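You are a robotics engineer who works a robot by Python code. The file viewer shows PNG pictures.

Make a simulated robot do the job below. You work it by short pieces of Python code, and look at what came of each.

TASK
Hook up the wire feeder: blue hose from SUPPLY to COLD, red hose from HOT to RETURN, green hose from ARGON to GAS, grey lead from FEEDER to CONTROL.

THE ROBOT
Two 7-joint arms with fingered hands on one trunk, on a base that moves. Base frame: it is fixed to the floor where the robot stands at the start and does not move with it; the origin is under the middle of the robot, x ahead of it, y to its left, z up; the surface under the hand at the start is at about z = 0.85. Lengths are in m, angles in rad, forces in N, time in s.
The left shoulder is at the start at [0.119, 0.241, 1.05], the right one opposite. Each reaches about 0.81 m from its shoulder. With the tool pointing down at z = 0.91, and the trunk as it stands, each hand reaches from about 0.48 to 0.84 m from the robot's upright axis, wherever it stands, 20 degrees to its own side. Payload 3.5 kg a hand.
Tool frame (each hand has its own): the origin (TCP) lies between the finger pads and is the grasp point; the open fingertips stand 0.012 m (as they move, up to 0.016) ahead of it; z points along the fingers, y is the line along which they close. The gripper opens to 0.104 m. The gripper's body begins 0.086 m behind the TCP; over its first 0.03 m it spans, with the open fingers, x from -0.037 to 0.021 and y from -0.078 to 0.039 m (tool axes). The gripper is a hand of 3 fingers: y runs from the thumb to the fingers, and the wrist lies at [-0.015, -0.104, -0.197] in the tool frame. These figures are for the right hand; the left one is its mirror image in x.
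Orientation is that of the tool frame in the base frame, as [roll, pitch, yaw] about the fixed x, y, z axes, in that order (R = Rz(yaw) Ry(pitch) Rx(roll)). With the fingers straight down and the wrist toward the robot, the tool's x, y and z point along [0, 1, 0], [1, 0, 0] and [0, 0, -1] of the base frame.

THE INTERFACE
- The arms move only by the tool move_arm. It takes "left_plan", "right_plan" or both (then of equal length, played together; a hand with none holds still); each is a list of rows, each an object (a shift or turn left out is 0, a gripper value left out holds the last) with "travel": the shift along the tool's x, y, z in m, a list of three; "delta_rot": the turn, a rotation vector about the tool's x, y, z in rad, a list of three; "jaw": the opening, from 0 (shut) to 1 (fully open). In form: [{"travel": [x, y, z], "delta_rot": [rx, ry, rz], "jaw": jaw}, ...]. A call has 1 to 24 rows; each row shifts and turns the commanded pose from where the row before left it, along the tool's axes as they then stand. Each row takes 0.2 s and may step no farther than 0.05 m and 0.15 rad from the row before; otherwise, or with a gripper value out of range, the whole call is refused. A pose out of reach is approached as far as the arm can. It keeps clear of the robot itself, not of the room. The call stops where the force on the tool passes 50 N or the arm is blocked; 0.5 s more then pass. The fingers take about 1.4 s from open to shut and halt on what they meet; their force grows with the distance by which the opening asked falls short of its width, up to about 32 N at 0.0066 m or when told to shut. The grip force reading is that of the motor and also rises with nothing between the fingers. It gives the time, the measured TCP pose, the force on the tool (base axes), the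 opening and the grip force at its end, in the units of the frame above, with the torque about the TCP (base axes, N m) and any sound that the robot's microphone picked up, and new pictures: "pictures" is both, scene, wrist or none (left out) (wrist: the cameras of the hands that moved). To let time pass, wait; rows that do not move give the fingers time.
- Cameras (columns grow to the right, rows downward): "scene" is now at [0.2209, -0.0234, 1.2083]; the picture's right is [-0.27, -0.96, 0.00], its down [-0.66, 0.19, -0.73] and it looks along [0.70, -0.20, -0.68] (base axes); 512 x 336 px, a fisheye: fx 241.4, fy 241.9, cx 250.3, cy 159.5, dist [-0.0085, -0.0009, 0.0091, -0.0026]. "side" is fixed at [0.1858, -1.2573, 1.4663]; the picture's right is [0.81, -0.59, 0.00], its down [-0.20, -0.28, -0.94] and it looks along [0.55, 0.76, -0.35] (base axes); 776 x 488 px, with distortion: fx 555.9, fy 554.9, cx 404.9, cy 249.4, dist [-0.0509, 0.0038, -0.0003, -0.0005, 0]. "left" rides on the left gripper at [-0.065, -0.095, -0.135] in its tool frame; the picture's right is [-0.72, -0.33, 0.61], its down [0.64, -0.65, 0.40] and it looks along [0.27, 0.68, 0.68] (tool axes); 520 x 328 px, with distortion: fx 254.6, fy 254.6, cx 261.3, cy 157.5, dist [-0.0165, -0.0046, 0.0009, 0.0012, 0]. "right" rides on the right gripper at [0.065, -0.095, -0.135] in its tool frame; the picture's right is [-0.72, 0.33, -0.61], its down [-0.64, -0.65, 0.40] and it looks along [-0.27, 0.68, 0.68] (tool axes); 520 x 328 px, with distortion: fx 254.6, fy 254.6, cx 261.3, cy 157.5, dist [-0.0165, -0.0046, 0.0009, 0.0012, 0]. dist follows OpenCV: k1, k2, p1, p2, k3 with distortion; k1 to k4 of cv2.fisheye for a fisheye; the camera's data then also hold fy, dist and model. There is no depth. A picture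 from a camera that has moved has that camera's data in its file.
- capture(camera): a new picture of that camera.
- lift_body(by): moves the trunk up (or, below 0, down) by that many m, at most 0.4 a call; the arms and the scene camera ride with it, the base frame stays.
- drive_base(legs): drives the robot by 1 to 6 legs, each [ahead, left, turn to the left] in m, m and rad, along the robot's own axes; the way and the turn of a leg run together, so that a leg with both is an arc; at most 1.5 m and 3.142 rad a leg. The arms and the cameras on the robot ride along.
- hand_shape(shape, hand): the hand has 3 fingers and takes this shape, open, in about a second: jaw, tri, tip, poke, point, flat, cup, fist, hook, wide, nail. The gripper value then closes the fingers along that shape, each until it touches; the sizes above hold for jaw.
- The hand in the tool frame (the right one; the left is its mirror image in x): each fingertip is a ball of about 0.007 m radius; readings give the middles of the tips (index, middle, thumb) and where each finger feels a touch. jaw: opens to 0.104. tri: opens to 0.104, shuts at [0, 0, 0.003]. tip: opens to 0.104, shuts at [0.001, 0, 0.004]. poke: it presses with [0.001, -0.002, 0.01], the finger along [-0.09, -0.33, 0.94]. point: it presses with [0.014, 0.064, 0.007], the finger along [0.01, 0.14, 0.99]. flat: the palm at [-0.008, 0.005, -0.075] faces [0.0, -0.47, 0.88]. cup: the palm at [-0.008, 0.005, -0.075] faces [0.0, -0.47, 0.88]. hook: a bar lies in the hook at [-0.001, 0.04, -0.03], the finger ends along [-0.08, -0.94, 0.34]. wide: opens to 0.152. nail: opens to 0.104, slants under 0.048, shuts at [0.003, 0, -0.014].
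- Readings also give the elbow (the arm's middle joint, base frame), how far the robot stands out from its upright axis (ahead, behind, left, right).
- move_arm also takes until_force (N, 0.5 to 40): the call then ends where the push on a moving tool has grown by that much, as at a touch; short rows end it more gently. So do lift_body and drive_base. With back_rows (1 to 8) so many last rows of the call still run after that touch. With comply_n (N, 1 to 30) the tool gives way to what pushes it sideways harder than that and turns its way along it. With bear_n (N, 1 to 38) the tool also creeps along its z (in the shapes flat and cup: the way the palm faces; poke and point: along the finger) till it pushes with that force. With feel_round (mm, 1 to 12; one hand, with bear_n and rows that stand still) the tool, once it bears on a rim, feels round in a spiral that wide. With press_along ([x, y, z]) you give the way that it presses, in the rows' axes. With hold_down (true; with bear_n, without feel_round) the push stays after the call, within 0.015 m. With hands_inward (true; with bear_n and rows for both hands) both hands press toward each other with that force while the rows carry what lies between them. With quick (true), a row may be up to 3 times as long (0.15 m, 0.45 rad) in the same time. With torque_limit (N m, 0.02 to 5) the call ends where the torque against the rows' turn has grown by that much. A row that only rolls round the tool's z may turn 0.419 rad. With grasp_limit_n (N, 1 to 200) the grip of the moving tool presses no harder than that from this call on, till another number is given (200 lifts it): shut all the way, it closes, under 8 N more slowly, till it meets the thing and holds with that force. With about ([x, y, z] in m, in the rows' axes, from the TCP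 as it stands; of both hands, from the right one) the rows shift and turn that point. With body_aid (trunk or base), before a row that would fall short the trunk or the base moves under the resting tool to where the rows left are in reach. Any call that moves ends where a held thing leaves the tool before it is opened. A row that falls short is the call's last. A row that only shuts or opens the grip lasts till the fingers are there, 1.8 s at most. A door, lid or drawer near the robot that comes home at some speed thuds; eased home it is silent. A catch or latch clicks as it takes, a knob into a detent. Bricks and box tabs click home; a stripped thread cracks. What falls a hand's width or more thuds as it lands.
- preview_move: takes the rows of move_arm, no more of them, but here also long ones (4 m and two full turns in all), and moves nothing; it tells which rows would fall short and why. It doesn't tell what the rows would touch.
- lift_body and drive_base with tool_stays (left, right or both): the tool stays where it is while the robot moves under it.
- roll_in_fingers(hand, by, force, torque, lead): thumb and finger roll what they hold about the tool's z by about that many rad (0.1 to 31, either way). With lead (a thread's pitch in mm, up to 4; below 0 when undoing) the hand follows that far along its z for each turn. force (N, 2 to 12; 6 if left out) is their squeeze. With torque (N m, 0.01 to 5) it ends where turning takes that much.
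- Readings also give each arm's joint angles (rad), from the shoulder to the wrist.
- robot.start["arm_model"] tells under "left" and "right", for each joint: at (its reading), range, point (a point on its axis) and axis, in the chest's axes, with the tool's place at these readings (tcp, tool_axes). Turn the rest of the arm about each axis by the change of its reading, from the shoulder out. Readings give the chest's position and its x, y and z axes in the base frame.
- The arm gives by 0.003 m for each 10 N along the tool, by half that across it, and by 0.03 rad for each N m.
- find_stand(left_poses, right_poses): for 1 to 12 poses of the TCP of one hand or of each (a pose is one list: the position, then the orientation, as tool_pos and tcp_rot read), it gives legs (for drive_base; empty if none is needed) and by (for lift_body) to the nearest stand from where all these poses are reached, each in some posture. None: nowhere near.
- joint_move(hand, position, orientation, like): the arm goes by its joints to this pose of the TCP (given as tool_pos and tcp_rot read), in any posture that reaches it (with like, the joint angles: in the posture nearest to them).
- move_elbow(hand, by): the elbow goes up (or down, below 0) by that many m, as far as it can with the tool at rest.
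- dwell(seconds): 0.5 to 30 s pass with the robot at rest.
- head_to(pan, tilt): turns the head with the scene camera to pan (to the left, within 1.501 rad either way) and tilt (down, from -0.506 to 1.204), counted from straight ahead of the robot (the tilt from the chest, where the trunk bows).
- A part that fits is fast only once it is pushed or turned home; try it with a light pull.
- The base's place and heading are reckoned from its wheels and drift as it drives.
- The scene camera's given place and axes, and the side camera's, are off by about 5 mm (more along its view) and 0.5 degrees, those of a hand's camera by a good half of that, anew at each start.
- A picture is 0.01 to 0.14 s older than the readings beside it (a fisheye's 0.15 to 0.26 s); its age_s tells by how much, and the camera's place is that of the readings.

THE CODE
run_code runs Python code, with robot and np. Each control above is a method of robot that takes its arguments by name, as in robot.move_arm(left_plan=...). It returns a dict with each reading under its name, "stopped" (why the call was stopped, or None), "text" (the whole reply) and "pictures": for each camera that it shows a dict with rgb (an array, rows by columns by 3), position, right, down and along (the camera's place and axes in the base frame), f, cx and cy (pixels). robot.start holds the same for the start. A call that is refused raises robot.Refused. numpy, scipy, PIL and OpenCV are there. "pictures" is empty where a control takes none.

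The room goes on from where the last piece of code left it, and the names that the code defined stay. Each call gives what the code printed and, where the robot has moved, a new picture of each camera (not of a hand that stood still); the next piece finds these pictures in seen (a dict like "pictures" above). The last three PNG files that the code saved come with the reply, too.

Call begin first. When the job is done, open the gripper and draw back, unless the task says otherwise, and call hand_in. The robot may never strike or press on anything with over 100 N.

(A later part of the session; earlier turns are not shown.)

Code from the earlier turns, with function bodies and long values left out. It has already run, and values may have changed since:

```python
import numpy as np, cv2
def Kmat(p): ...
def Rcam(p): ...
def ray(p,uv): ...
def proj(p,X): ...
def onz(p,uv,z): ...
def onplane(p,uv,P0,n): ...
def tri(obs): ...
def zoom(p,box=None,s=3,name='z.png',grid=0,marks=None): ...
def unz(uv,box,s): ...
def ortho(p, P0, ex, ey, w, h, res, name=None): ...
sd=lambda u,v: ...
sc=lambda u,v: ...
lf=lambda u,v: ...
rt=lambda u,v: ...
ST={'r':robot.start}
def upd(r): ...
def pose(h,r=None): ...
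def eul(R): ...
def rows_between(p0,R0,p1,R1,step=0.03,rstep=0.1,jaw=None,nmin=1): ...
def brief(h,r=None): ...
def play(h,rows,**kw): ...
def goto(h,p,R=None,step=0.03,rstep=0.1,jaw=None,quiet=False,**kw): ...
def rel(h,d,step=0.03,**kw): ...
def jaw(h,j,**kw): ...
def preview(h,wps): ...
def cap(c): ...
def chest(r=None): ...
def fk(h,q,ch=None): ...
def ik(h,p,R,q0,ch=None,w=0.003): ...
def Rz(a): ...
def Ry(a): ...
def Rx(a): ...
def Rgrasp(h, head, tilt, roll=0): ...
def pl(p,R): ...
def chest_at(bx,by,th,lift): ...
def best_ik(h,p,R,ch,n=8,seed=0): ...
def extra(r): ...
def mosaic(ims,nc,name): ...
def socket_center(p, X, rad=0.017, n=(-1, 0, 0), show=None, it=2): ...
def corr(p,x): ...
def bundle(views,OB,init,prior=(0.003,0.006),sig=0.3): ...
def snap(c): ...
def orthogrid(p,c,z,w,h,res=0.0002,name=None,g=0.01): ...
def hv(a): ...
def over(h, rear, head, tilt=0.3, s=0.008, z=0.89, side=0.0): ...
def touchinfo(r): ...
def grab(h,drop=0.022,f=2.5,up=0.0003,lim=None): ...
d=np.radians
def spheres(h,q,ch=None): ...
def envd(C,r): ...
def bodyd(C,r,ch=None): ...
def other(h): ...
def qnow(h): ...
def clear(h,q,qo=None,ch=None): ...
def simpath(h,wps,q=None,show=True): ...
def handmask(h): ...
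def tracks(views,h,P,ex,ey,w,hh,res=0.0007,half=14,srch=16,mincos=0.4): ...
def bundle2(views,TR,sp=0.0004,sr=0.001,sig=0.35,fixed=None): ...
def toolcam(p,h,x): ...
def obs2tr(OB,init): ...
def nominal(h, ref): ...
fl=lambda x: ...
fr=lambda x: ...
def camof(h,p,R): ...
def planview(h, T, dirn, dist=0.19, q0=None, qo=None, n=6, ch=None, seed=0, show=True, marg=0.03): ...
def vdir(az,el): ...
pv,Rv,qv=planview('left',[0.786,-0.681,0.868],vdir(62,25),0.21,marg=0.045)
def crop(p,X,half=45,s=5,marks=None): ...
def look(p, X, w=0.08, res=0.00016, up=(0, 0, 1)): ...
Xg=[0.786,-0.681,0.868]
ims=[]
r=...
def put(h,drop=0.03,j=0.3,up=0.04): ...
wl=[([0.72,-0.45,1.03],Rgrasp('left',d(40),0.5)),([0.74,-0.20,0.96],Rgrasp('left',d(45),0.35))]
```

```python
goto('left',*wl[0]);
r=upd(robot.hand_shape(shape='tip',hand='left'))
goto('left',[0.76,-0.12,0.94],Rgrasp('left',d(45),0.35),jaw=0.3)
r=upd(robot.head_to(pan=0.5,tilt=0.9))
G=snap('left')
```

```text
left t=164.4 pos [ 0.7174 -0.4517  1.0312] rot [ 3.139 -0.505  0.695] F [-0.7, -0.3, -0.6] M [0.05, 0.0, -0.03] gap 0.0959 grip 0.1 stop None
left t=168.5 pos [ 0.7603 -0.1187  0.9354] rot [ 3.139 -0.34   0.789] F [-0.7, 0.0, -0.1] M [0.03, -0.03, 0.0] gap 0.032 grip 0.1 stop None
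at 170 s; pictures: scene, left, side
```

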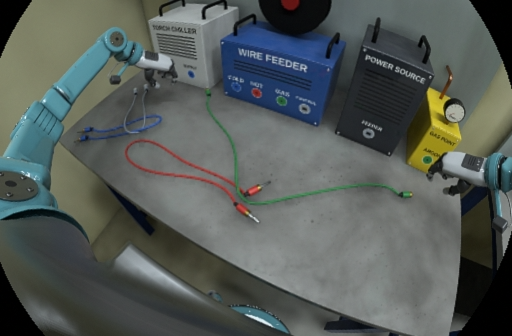

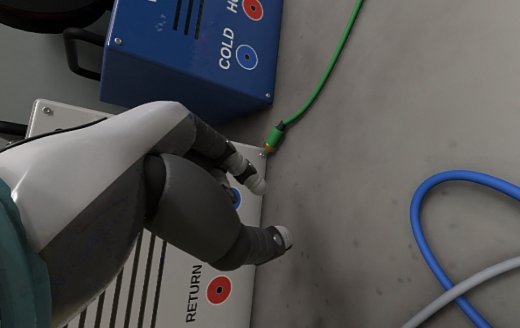

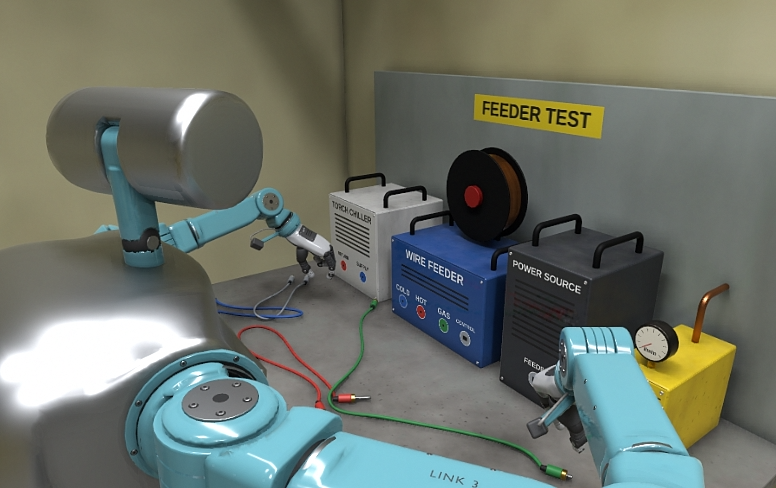

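```python
Xp=onz(G,(275,138),0.8575);print(Xp)
goto('left',[0.80,-0.16,0.92],Rgrasp('left',d(45),0.3))
G2=snap('left')
mosaic([orthogrid(v,Xp,0.8575,0.12,0.12) for v in [G,G2]],2,'a.png')
print(socket_center(G2,[0.883,-0.298,0.90])[1:])
```

```text
[ 0.8639 -0.1998  0.8575]
left t=170.5 pos [ 0.7988 -0.1605  0.9219] rot [-3.139 -0.301  0.78 ] F [0.6, -0.1, 0.2] M [-0.01, 0.01, 0.01] gap 0.032 grip 0.1 stop None
(np.float32(0.10857112), array([ 0.883 , -0.2968,  0.902 ]))
at 170 s; pictures: scene, left, side, a.png
```

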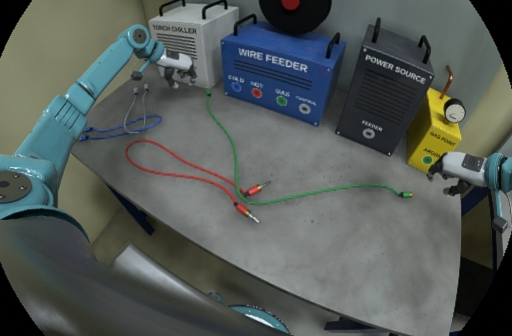

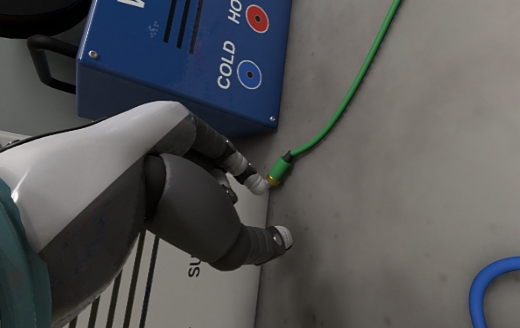

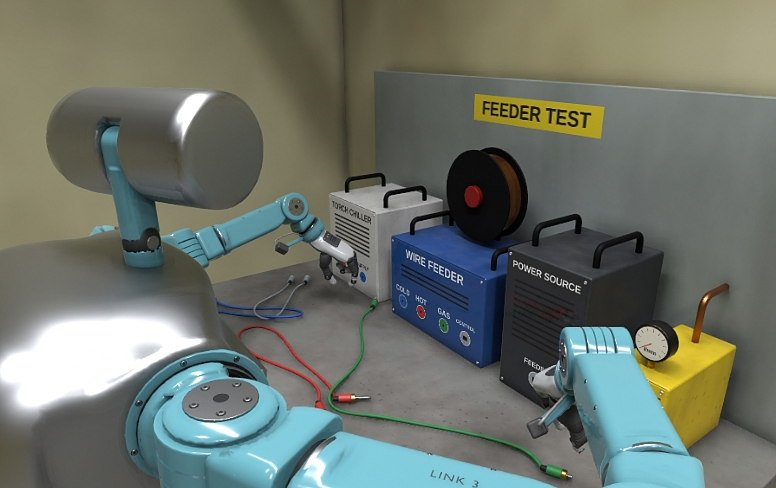

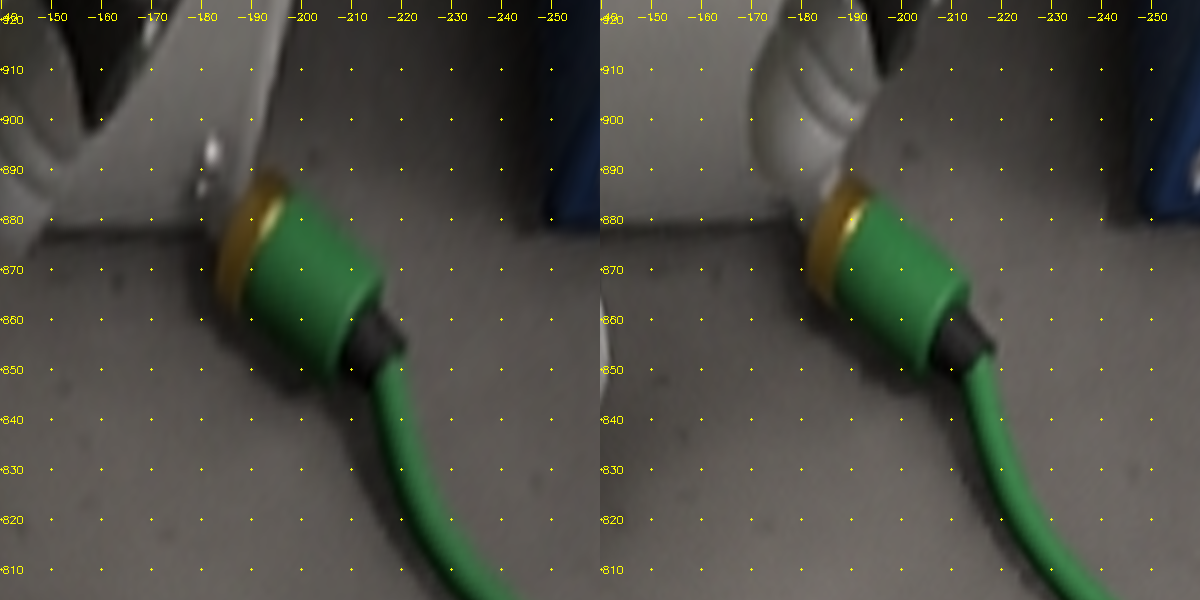

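```python
c=np.array([0.858,-0.209,0])+hv(d(44))*0.008
R=Rgrasp('left',d(33),0.6)
p=c+[0,0,0.89]-hv(d(33))*0.002
goto('left',p-hv(d(33))*0.04+[0,0,0.01],R,jaw=0.24)
r=goto('left',p,R,step=0.005,until_force=3);touchinfo(r)
G=snap('left');tp_,tR_=pose('left');tips=tp_+np.array(r['left_fingertips'])@tR_.T;print(tips)
a=orthogrid(G,[0.86,-0.205],0.8575,0.12,0.12)
b=zoom(G,(200,130,350,280),4,None,marks=proj(G,np.c_[tips[[0,2],:2],[0.858]*2]))
mosaic([a[:600,:600],b],2,'a.png')
```

```text
left t=171.7 pos [ 0.8299 -0.2245  0.8996] rot [-3.135 -0.602  0.582] F [-0.1, 0.6, 0.4] M [-0.01, 0.0, 0.06] gap 0.0246 grip 0.0 stop None
left t=173.8 pos [ 0.8632 -0.2065  0.8897] rot [ 3.135 -0.597  0.576] F [-0.4, 0.1, 0.2] M [0.01, 0.01, 0.01] gap 0.025 grip 0.0 stop None
    []
[[ 0.8742 -0.2214  0.8865]
 [ 0.8458 -0.2136  0.9333]
 [ 0.8536 -0.1878  0.8873]]
at 174 s; pictures: scene, left, side, a.png
```

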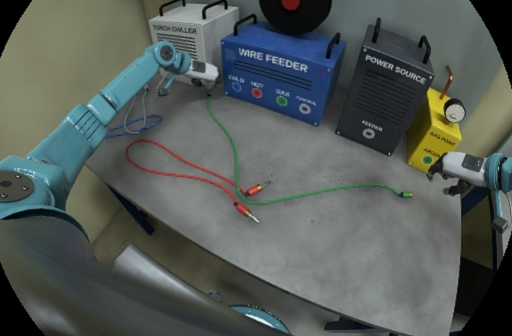

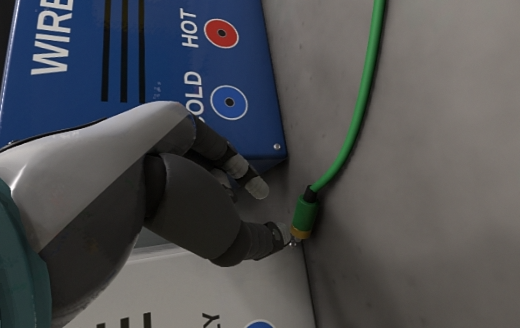

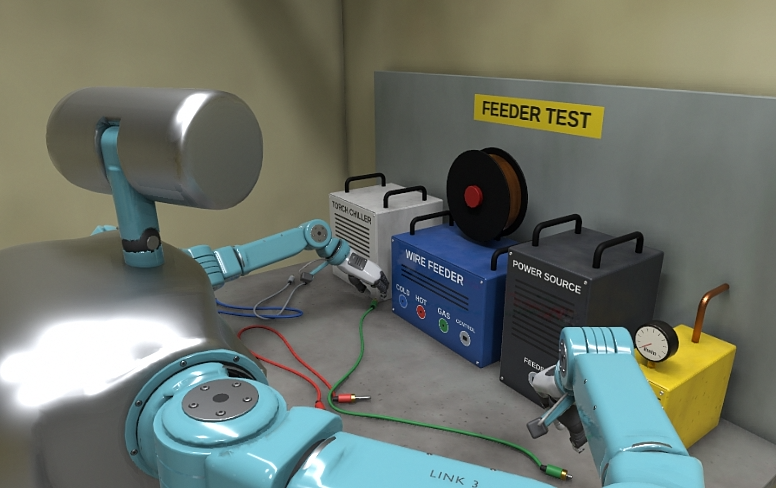

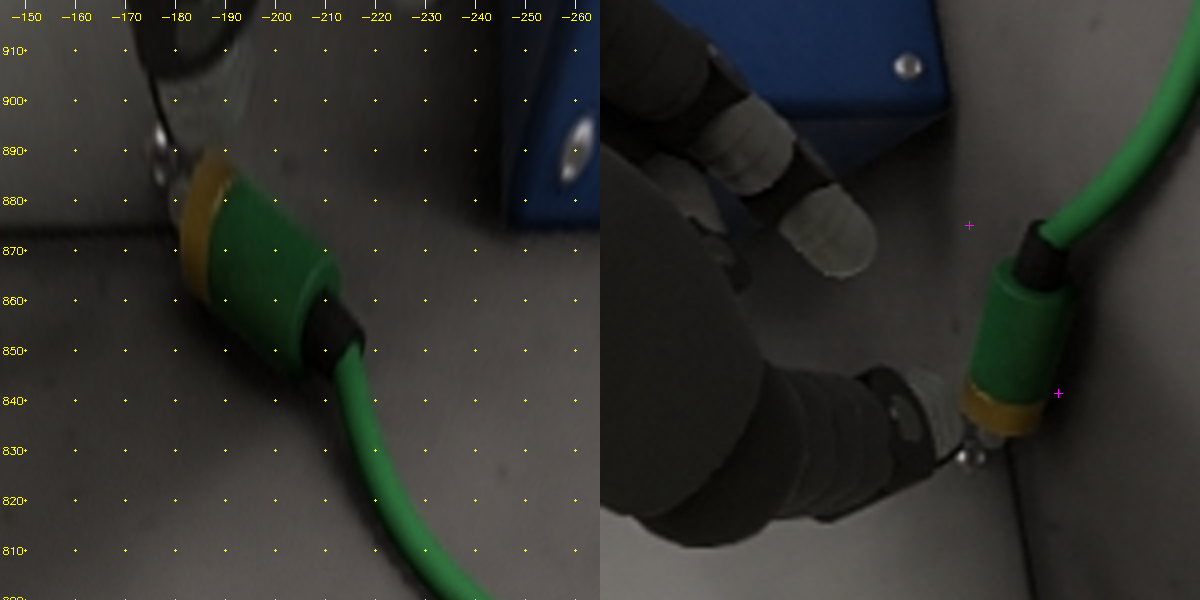

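```python
rel('left',[-0.001,0.002,-0.008],quiet=True)
def pinch(h,drop=0.03):
    r=rel(h,[0,0,-drop],step=0.003,until_force=3);touchinfo(r)
    if not r['stopped'] or r[h+'_tool_pos'][2]>0.867: print('odd height');return False
    r=jaw(h,0,grasp_limit_n=200);touchinfo(r)
    return True
if pinch('left'):
    r=rel('left',[-0.02,-0.015,0.012],step=0.006);touchinfo(r)
    r=goto('left',[0.79,-0.26,0.92],Rgrasp('left',d(33),0.6),step=0.012);touchinfo(r)
```

```text
>> stopped in row 10 (left hand): the force on the tool changed by as much as was asked; the commanded pose now lies on the row's line, as far along as the tool got
left t=176.7 pos [ 0.861  -0.2044  0.8616] rot [ 3.136 -0.601  0.577] F [0.7, -0.1, 1.0] M [0.0, 0.0, 0.01] gap 0.026 grip 0.1 stop stopped in row 10 (left hand): the force on the tool changed by as much as was asked; the commanded pose now lies on the row's line, as far along as the tool got
    ['left_touch: [-, -, [-0.0025, -0.0246, 0.0116]]']
left t=178.1 pos [ 0.8597 -0.2024  0.8613] rot [ 3.136 -0.599  0.57 ] F [-0.3, -0.7, 0.7] M [-0.05, -0.05, 0.02] gap 0.0134 grip 14.2 stop None
    ['left_touch: [[-0.0015, 0.0086, 0.0031], -, [0.0008, -0.0083, 0.0036]]']
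left t=179.6 pos [ 0.8403 -0.2182  0.8734] rot [ 3.134 -0.602  0.572] F [0.6, 0.0, -0.7] M [0.03, -0.02, 0.0] gap 0.0156 grip 14.2 stop None
    ['left_touch: [[-0.0017, 0.008, 0.0031], -, [0.0, -0.0084, 0.0041]]']
left t=181.5 pos [ 0.7907 -0.2622  0.9201] rot [-3.134 -0.595  0.573] F [-0.4, 1.2, 0.3] M [0.0, 0.0, -0.02] gap 0.0157 grip 14.5 stop None
    ['left_touch: [[-0.0017, 0.0082, 0.0031], -, [-0.0007, -0.0076, 0.0047]]']
at 182 s; pictures: scene, left, side
```

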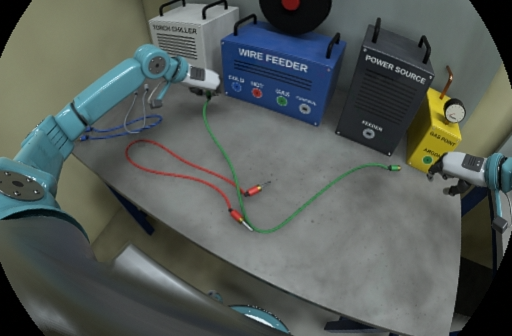

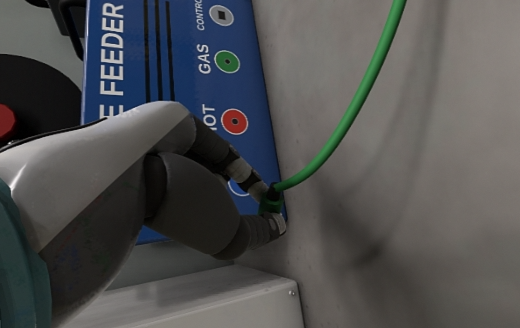

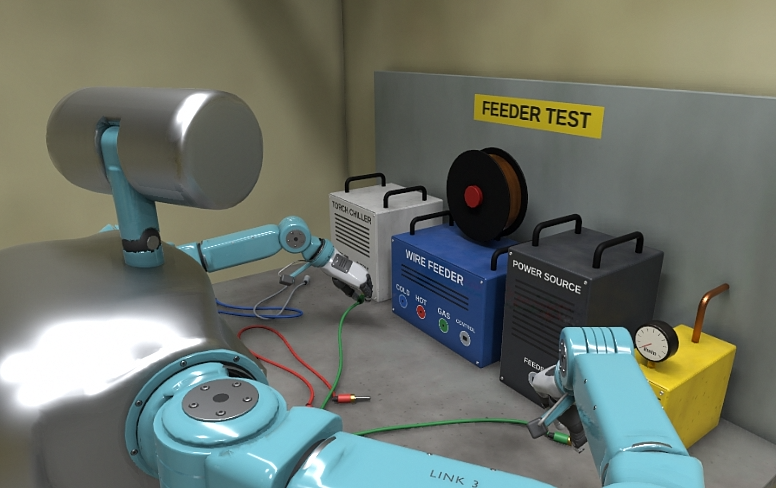

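```python
r=upd(robot.head_to(pan=0.1,tilt=0.95))
goto('left',[0.80,-0.28,1.02],Rgrasp('left',d(30),0.6),step=0.012)
A=snap('scene')
r=goto('left',[0.80,-0.46,1.02],Rgrasp('left',d(20),0.6),step=0.012);touchinfo(r)
def topview(c=(0.66,-0.45),w=1.25,h=0.55,res=0.001,name='a.png',p=None):
    return orthogrid(p or snap('scene'),c,0.856,w,h,res,name,g=0.05)
mosaic([topview(p=A,name=None),topview(name=None)],1,'a.png')
```

```text
left t=185.4 pos [ 0.8001 -0.2779  1.0193] rot [ 3.137 -0.601  0.528] F [-0.5, -0.7, -0.9] M [0.01, 0.01, 0.01] gap 0.0146 grip 14.4 stop None
left t=189.1 pos [ 0.7991 -0.46    1.0218] rot [ 3.139 -0.605  0.348] F [-0.1, -0.1, -0.6] M [0.03, -0.02, 0.02] gap 0.0147 grip 14.4 stop None
    ['left_touch: [[-0.0007, 0.0086, 0.003], -, [-0.0003, -0.0073, 0.0039]]']
at 189 s; pictures: scene, left, side, a.png
```

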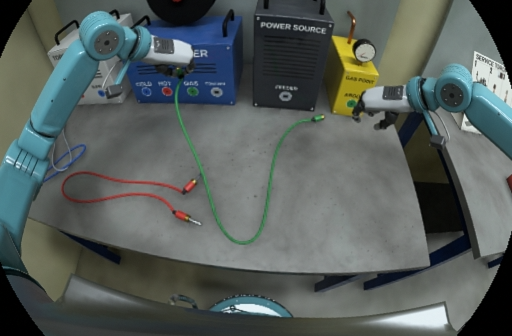

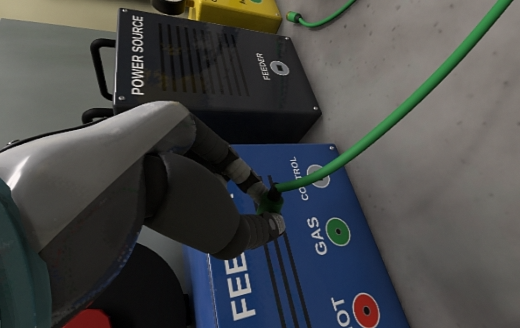

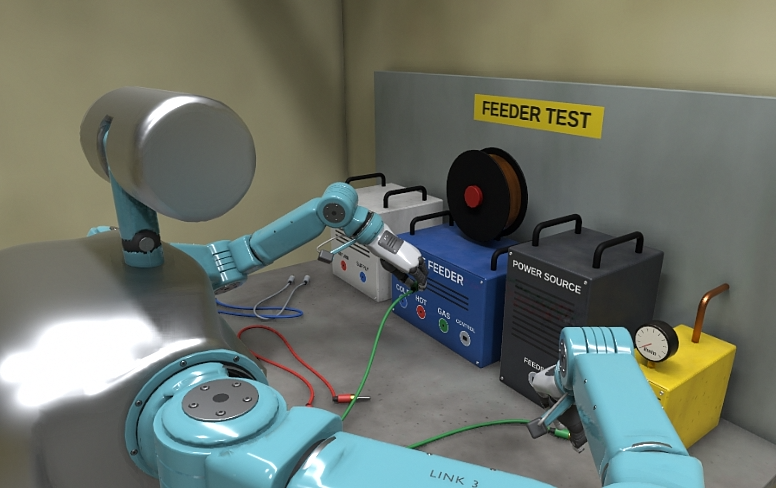

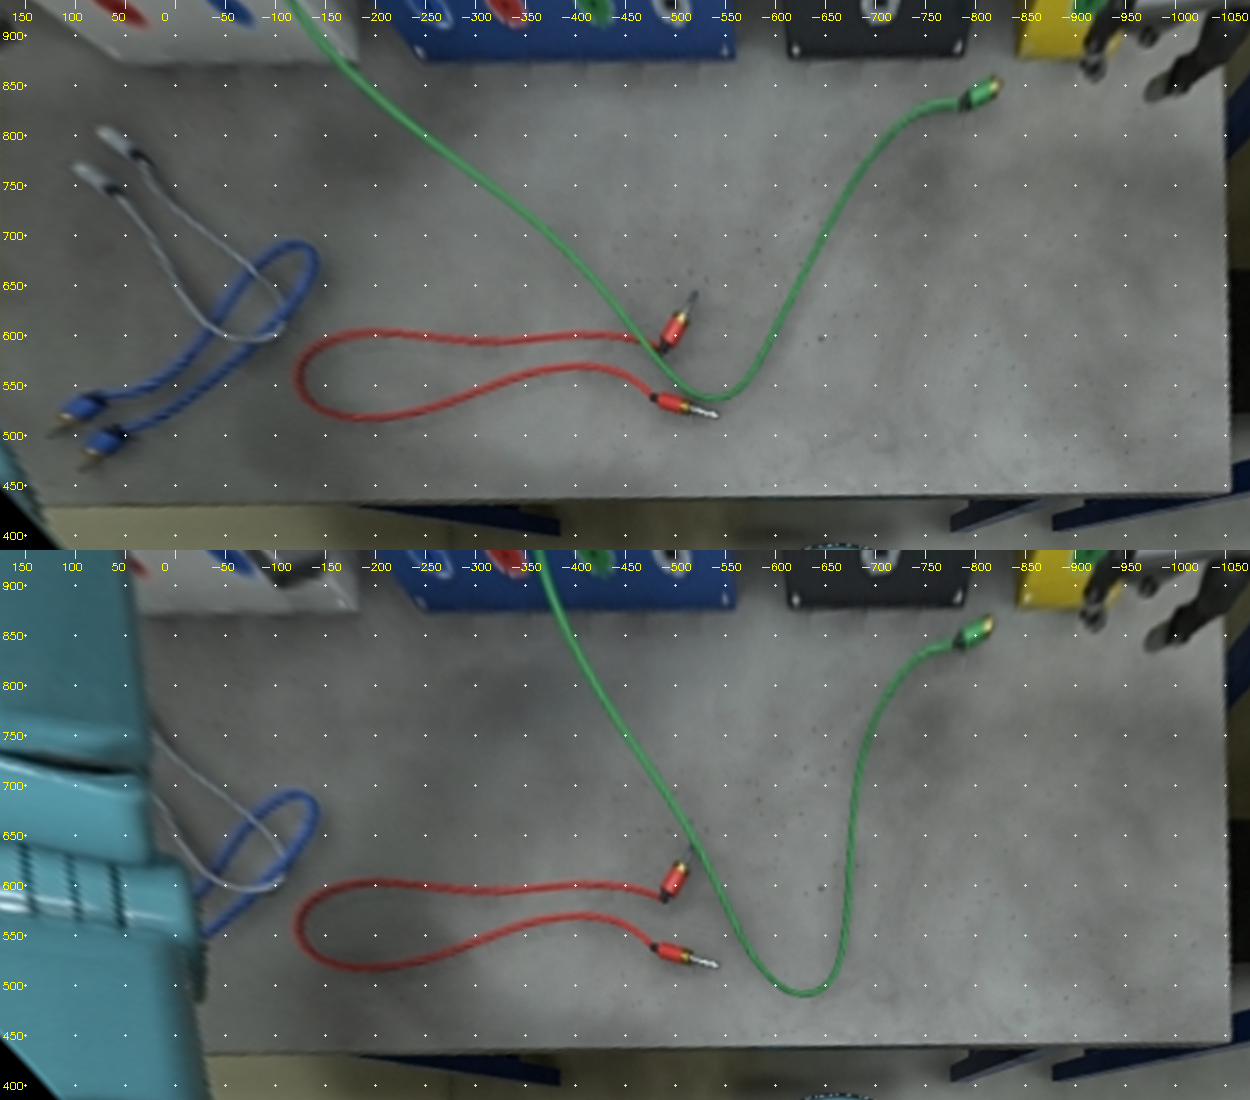

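```python
r=goto('left',[0.74,-0.47,1.16],Rgrasp('left',d(20),0.6),step=0.012);touchinfo(r)
topview(c=(0.66,-0.65),w=0.8);
```

```text
left t=192.4 pos [ 0.7388 -0.4695  1.1574] rot [-3.141 -0.598  0.346] F [0.2, -0.2, -0.7] M [0.02, -0.04, -0.02] gap 0.0147 grip 14.1 stop None
    ['left_touch: [[-0.0008, 0.0079, 0.0025], -, [-0.0008, -0.0082, 0.0043]]']
at 192 s; pictures: scene, left, side, a.png
```

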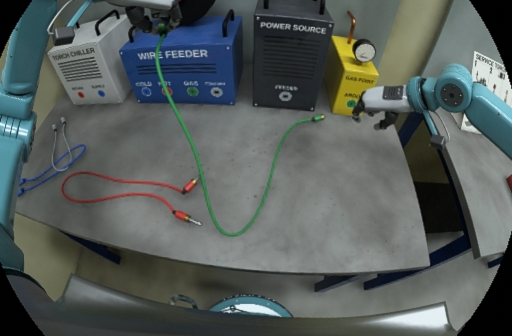

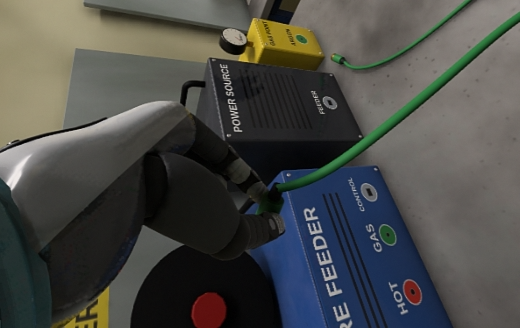

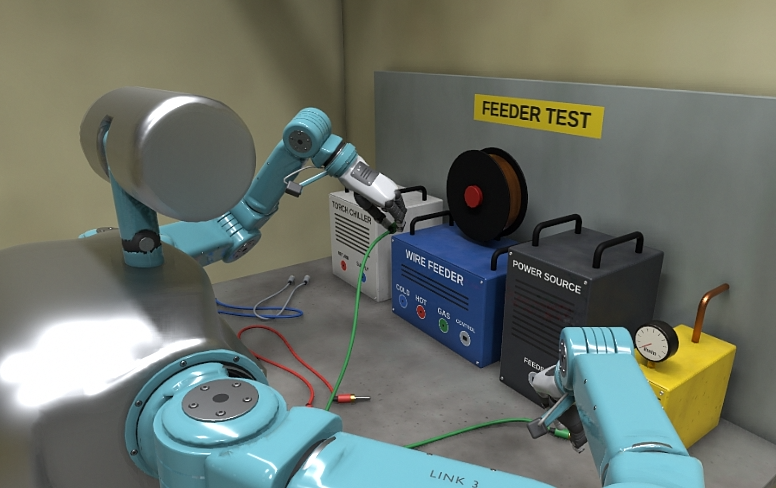

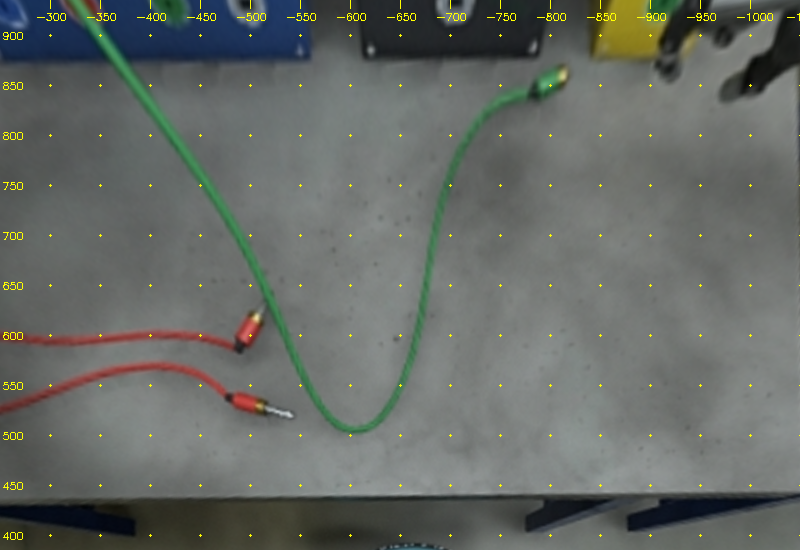

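```python
wl=[([0.62,-0.50,1.23],Rgrasp('left',d(25),0.4))]
simpath('left',wl)
r=goto('left',*wl[0],step=0.012);touchinfo(r)
topview(c=(0.66,-0.65),w=0.8);
```

```text
q [ 1.73  0.63 -0.54  2.08  1.56 -1.93  0.08] err 0.0000 clear env/arm/body [0.19  0.377 0.1  ]
left t=195.2 pos [ 0.6219 -0.5005  1.2306] rot [-3.139 -0.399  0.434] F [-0.2, 0.8, -1.2] M [0.01, -0.01, -0.02] gap 0.0147 grip 14.3 stop None
    ['left_touch: [[-0.0013, 0.0093, 0.0031], -, [0.0003, -0.0079, 0.003]]']
at 195 s; pictures: scene, left, side, a.png
```

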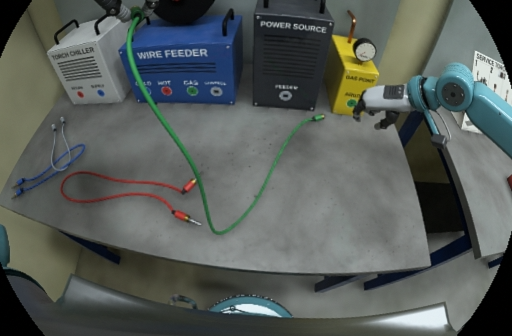

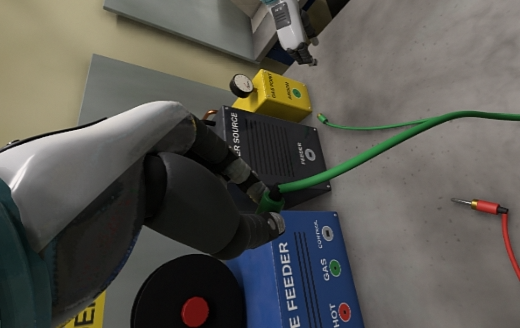

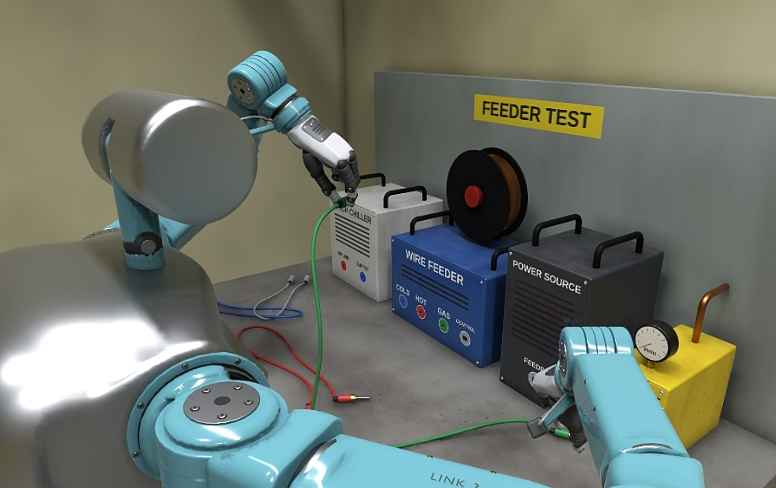

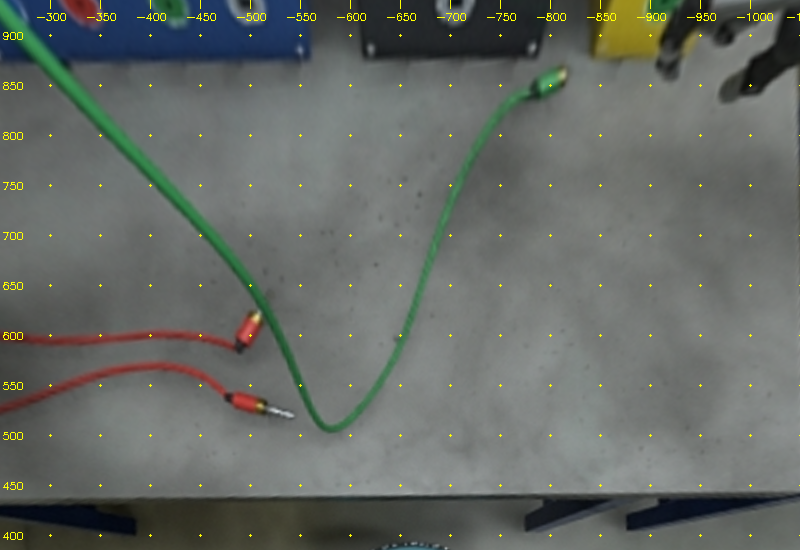

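```python
wl=[([0.62,-0.42,1.37],Rgrasp('left',d(25),0.75))]
simpath('left',wl)
r=goto('left',*wl[0],step=0.012);touchinfo(r)
topview(c=(0.66,-0.65),w=0.8);
```

```text
q [ 2.18  0.78 -0.68  1.82  1.59 -1.93 -0.31] err 0.0000 clear env/arm/body [0.287 0.42  0.107]
left t=198.7 pos [ 0.6196 -0.4205  1.3701] rot [ 3.136 -0.752  0.448] F [-0.8, 1.2, 0.0] M [0.02, -0.05, 0.0] gap 0.0157 grip 14.1 stop None
    ['left_touch: [[-0.0025, 0.0083, 0.0035], -, [0.0, -0.0079, 0.0032]]']
at 199 s; pictures: scene, left, side, a.png
```

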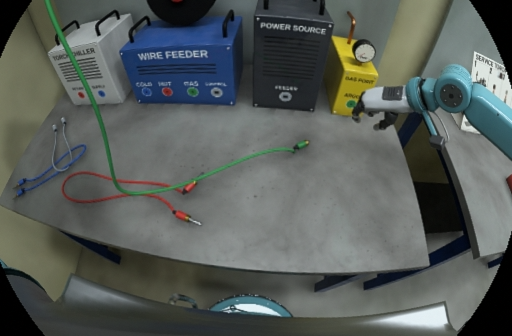

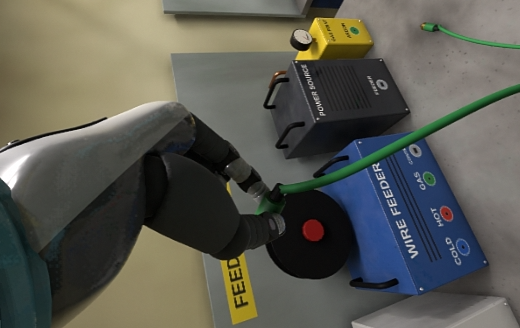

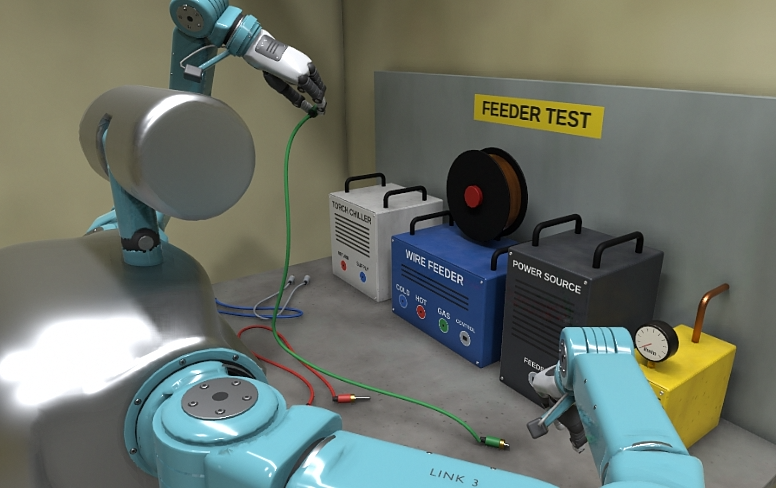

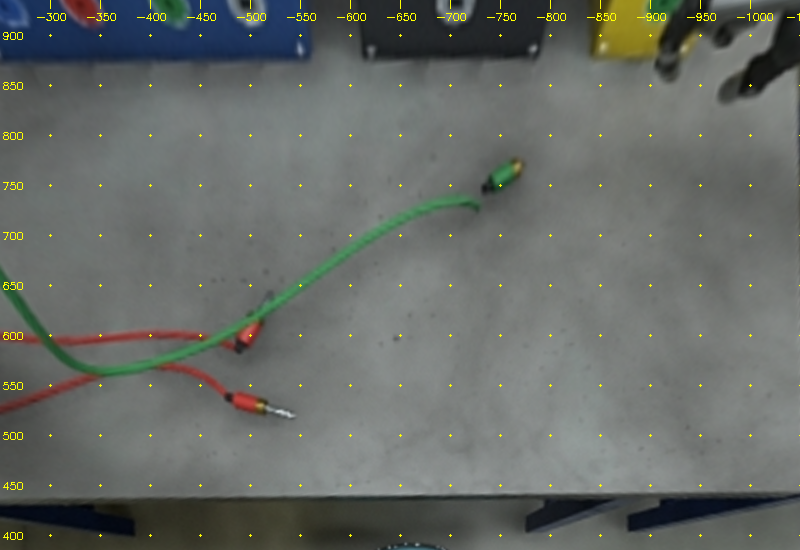

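```python
goto('right',[0.76,-0.79,0.93],Rgrasp('right',d(-52),0.35),jaw=0.3)
G=snap('right')
orthogrid(G,[0.755,-0.75],0.8575,0.12,0.12,name='a.png');
```

```text
right t=201.7 pos [ 0.7599 -0.7908  0.9314] rot [3.137 0.348 2.231] F [0.2, 0.0, -0.7] M [-0.04, 0.03, -0.02] gap 0.0317 grip 0.1 stop None
at 202 s; pictures: scene, right, side, a.png
```

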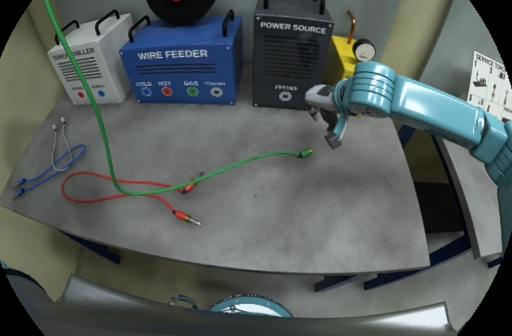

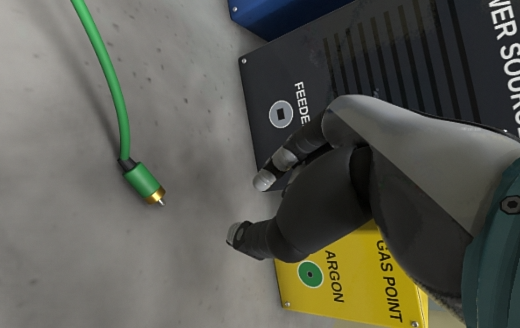

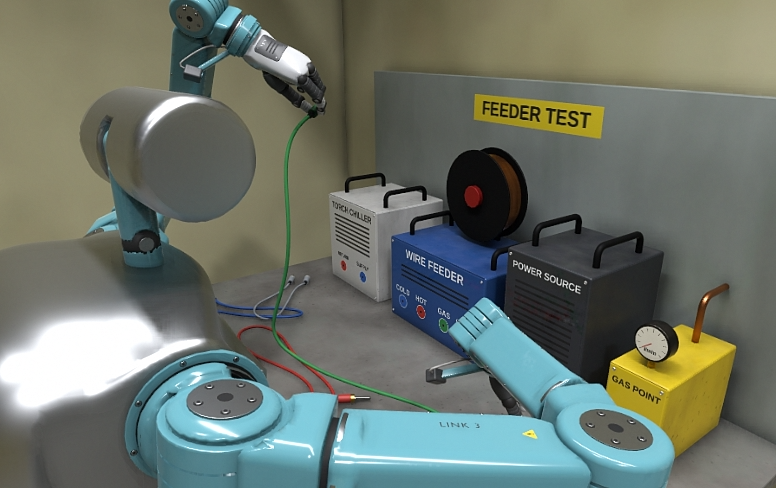

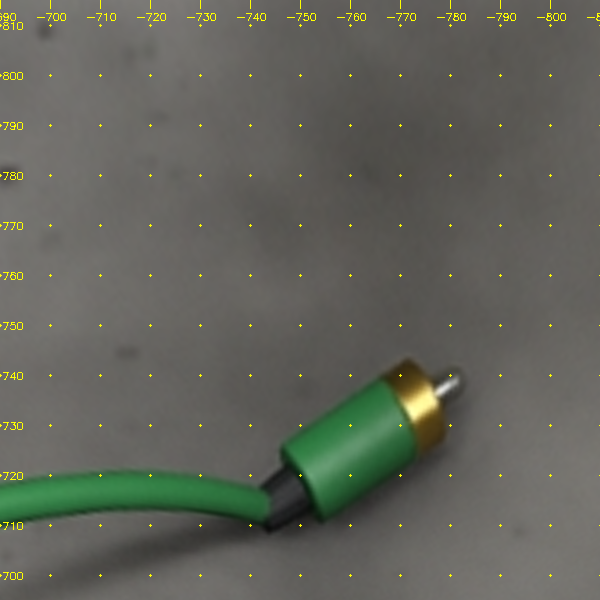

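```python
def pick(h,rear,head,tilt=0.35,s=0.011,j=0.3,flip=False,zh=0.885):
    R=Rgrasp(h,head+(np.pi if flip else 0),tilt)
    tips=np.array(ST['r'][h+'_fingertips']);mid=np.array([0,0,0.0035])
    p=np.array([rear[0],rear[1],0])+hv(head)*s-(R@mid)*[1,1,0]+[0,0,zh]
    if pose(h)[0][2]>zh+0.03 or np.linalg.norm(pose(h)[0]-p)>0.03: goto(h,p+[0,0,0.025],R,jaw=j,quiet=True)
    goto(h,p,R,jaw=j,quiet=True)
    return pinch(h,zh-0.855)
if pick('right',[0.7185,-0.750],d(-56)):
    rel('right',[0,0,0.04],step=0.01,quiet=True)
    r=goto('right',[0.76,-0.94,0.93],Rgrasp('right',d(-40),0.35),step=0.012);touchinfo(r)
    wl=[([0.70,-0.56,1.20],Rgrasp('left',d(25),0.6))]
    simpath('left',wl)
    r=goto('left',*wl[0],step=0.012);touchinfo(r)
topview(c=(0.66,-0.65),w=0.8);
```

```text
>> stopped in row 10 (right hand): the force on the tool changed by as much as was asked; the commanded pose now lies on the row's line, as far along as the tool got
right t=206.8 pos [ 0.7238 -0.7582  0.8625] rot [3.14  0.349 2.163] F [0.1, -0.5, -0.3] M [0.01, -0.02, 0.01] gap 0.0314 grip 0.0 stop stopped in row 10 (right hand): the force on the tool changed by as much as was asked; the commanded pose now lies on the row's line, as far along as the tool got
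    ['left_touch: [[-0.0017, 0.0088, 0.0027], -, [-0.0011, -0.0077, 0.0039]]']
right t=207.9 pos [ 0.7238 -0.7581  0.8628] rot [3.14  0.349 2.163] F [0.8, -0.3, 0.0] M [0.01, -0.02, 0.03] gap 0.0097 grip 24.7 stop None
    ['left_touch: [[-0.0015, 0.0087, 0.0027], -, [-0.0014, -0.0069, 0.0034]]', 'right_touch: [[0.0011, 0.0051, 0.0042], -, [0.0002, -0.0099, 0.0031]]']
right t=213.0 pos [ 0.76   -0.9412  0.9289] rot [3.138 0.348 2.446] F [-0.6, -0.7, -0.6] M [0.01, 0.03, -0.01] gap 0.0112 grip 14.5 stop None
    ['left_touch: [[-0.0024, 0.0094, 0.0042], -, [-0.0008, -0.0073, 0.0043]]', 'right_touch: [[0.0013, 0.0071, 0.0048], -, [0.0006, -0.0086, 0.0032]]']
  q [ 1.92  0.65 -1.08  2.02  1.32 -1.51  0.03] err 0.0000 clear env/arm/body [0.173 0.347 0.099]
left t=217.7 pos [ 0.6989 -0.5607  1.1995] rot [-3.141 -0.596  0.437] F [0.5, 0.2, -0.1] M [0.01, 0.01, 0.0] gap 0.0151 grip 14.7 stop None
    ['left_touch: [[-0.0022, 0.0091, 0.0037], -, [-0.0011, -0.0072, 0.0036]]', 'right_touch: [[0.0012, 0.0058, 0.0052], -, [0.0008, -0.0097, 0.0031]]']
at 218 s; pictures: scene, right, left, side, a.png
```

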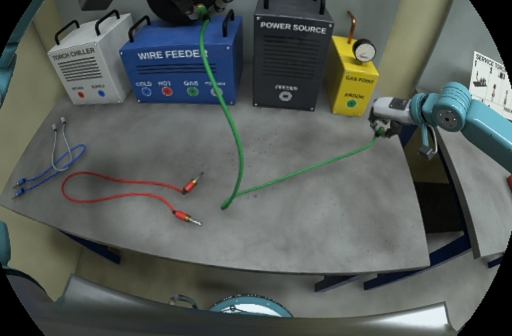

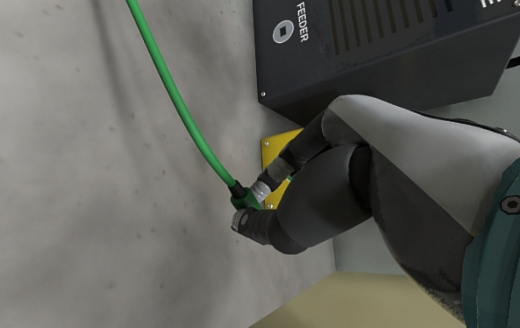

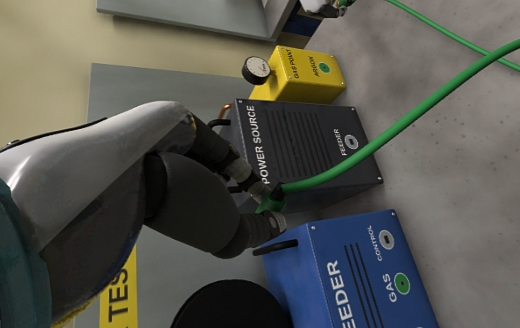

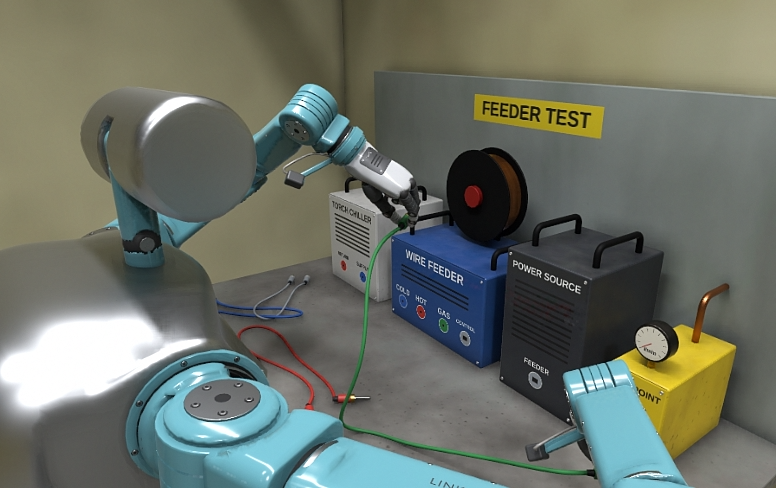

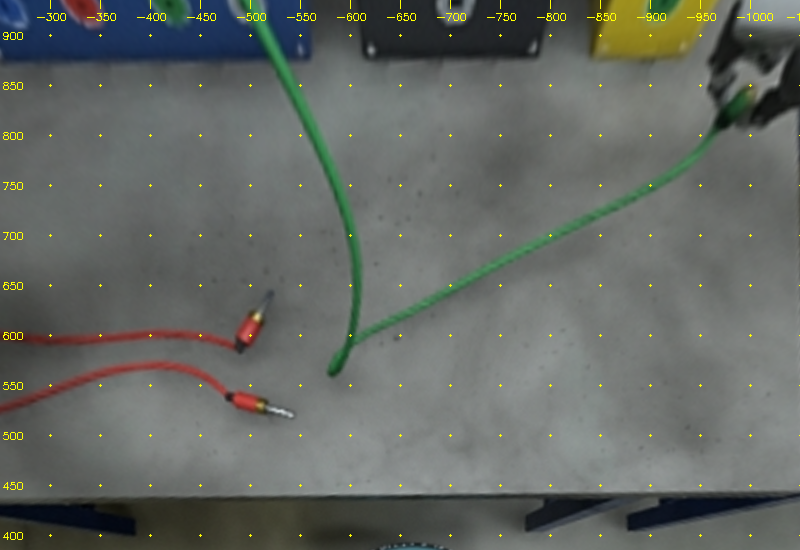

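```python
wl=[([0.78,-0.56,1.02],Rgrasp('left',d(20),0.6)),([0.79,-0.50,0.89],Rgrasp('left',d(20),0.6))]
simpath('left',wl)
for w in wl: r=goto('left',*w,step=0.012)
r=goto('right',[0.78,-0.94,0.88],Rgrasp('right',d(-40),0.35),step=0.012)
topview(c=(0.66,-0.65),w=0.8);
```

```text
q [ 1.56  0.7  -1.3   1.94  0.99 -1.08 -0.14] err 0.0000 clear env/arm/body [0.083 0.302 0.119]
  q [ 1.31  0.84 -1.39  1.85  0.82 -0.76 -0.24] err 0.0000 clear env/arm/body [0.027 0.314 0.201]
left t=222.1 pos [ 0.7824 -0.5613  1.0207] rot [ 3.138 -0.598  0.355] F [0.1, 0.7, 0.8] M [-0.02, 0.01, 0.06] gap 0.0151 grip 14.1 stop None
left t=225.1 pos [ 0.7893 -0.4987  0.8915] rot [-3.139 -0.606  0.343] F [0.2, 0.6, -1.7] M [0.02, 0.03, 0.01] gap 0.0151 grip 14.3 stop None
right t=226.6 pos [ 0.779  -0.9393  0.8809] rot [3.138 0.346 2.447] F [0.4, -0.1, -0.2] M [0.01, 0.0, -0.03] gap 0.0099 grip 14.9 stop None
at 227 s; pictures: scene, right, left, side, a.png
```

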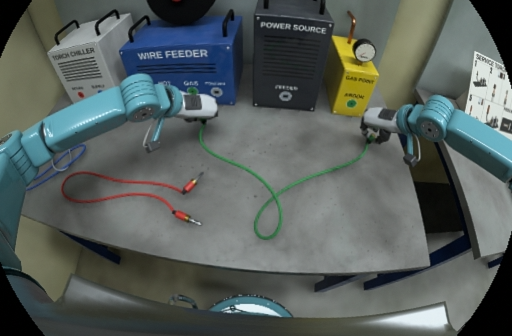

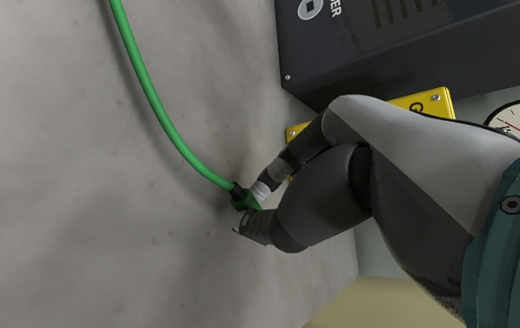

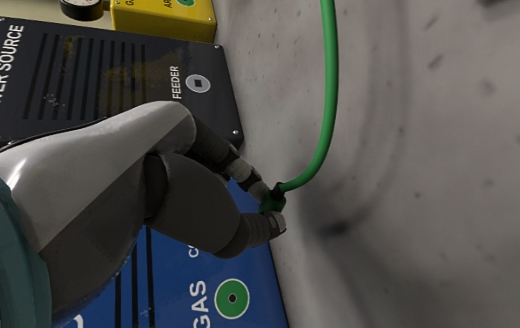

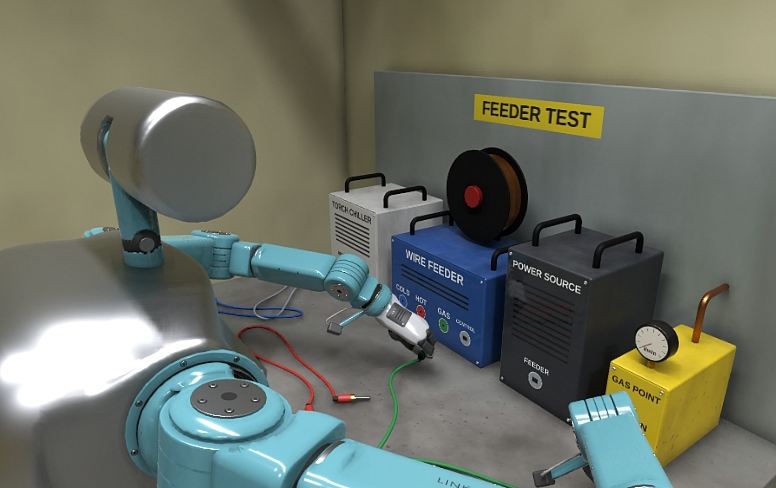

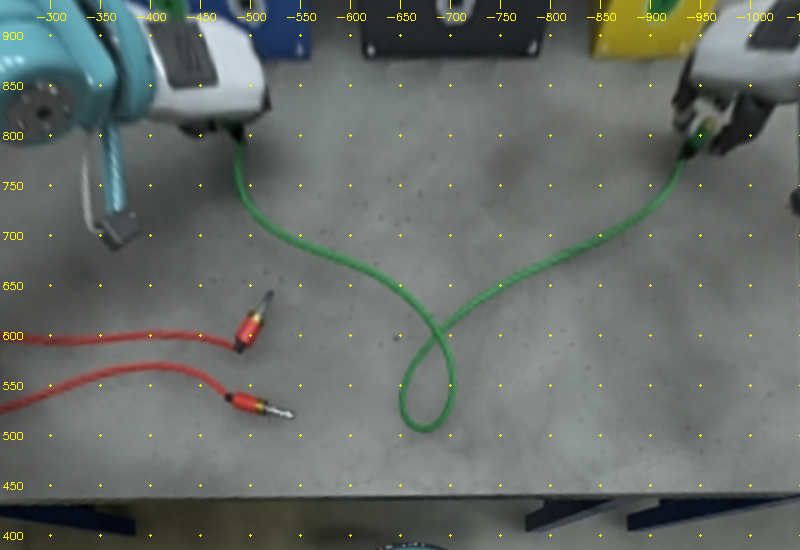

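```python
wl=[([0.78,-0.52,1.02],Rgrasp('left',d(20),0.6)),([0.72,-0.50,1.20],Rgrasp('left',d(25),0.6)),([0.66,-0.40,1.17],Rgrasp('left',d(35),0.6)),([0.70,-0.36,1.05],Rgrasp('left',d(35),0.6))]
ims=[]
for w in wl:
    r=goto('left',*w,step=0.015,quiet=True); ims.append(topview(c=(0.66,-0.65),w=0.8,res=0.0016,name=None))
mosaic(ims,4,'a.png')
```

```text
at 237 s; pictures: scene, left, side, a.png
```

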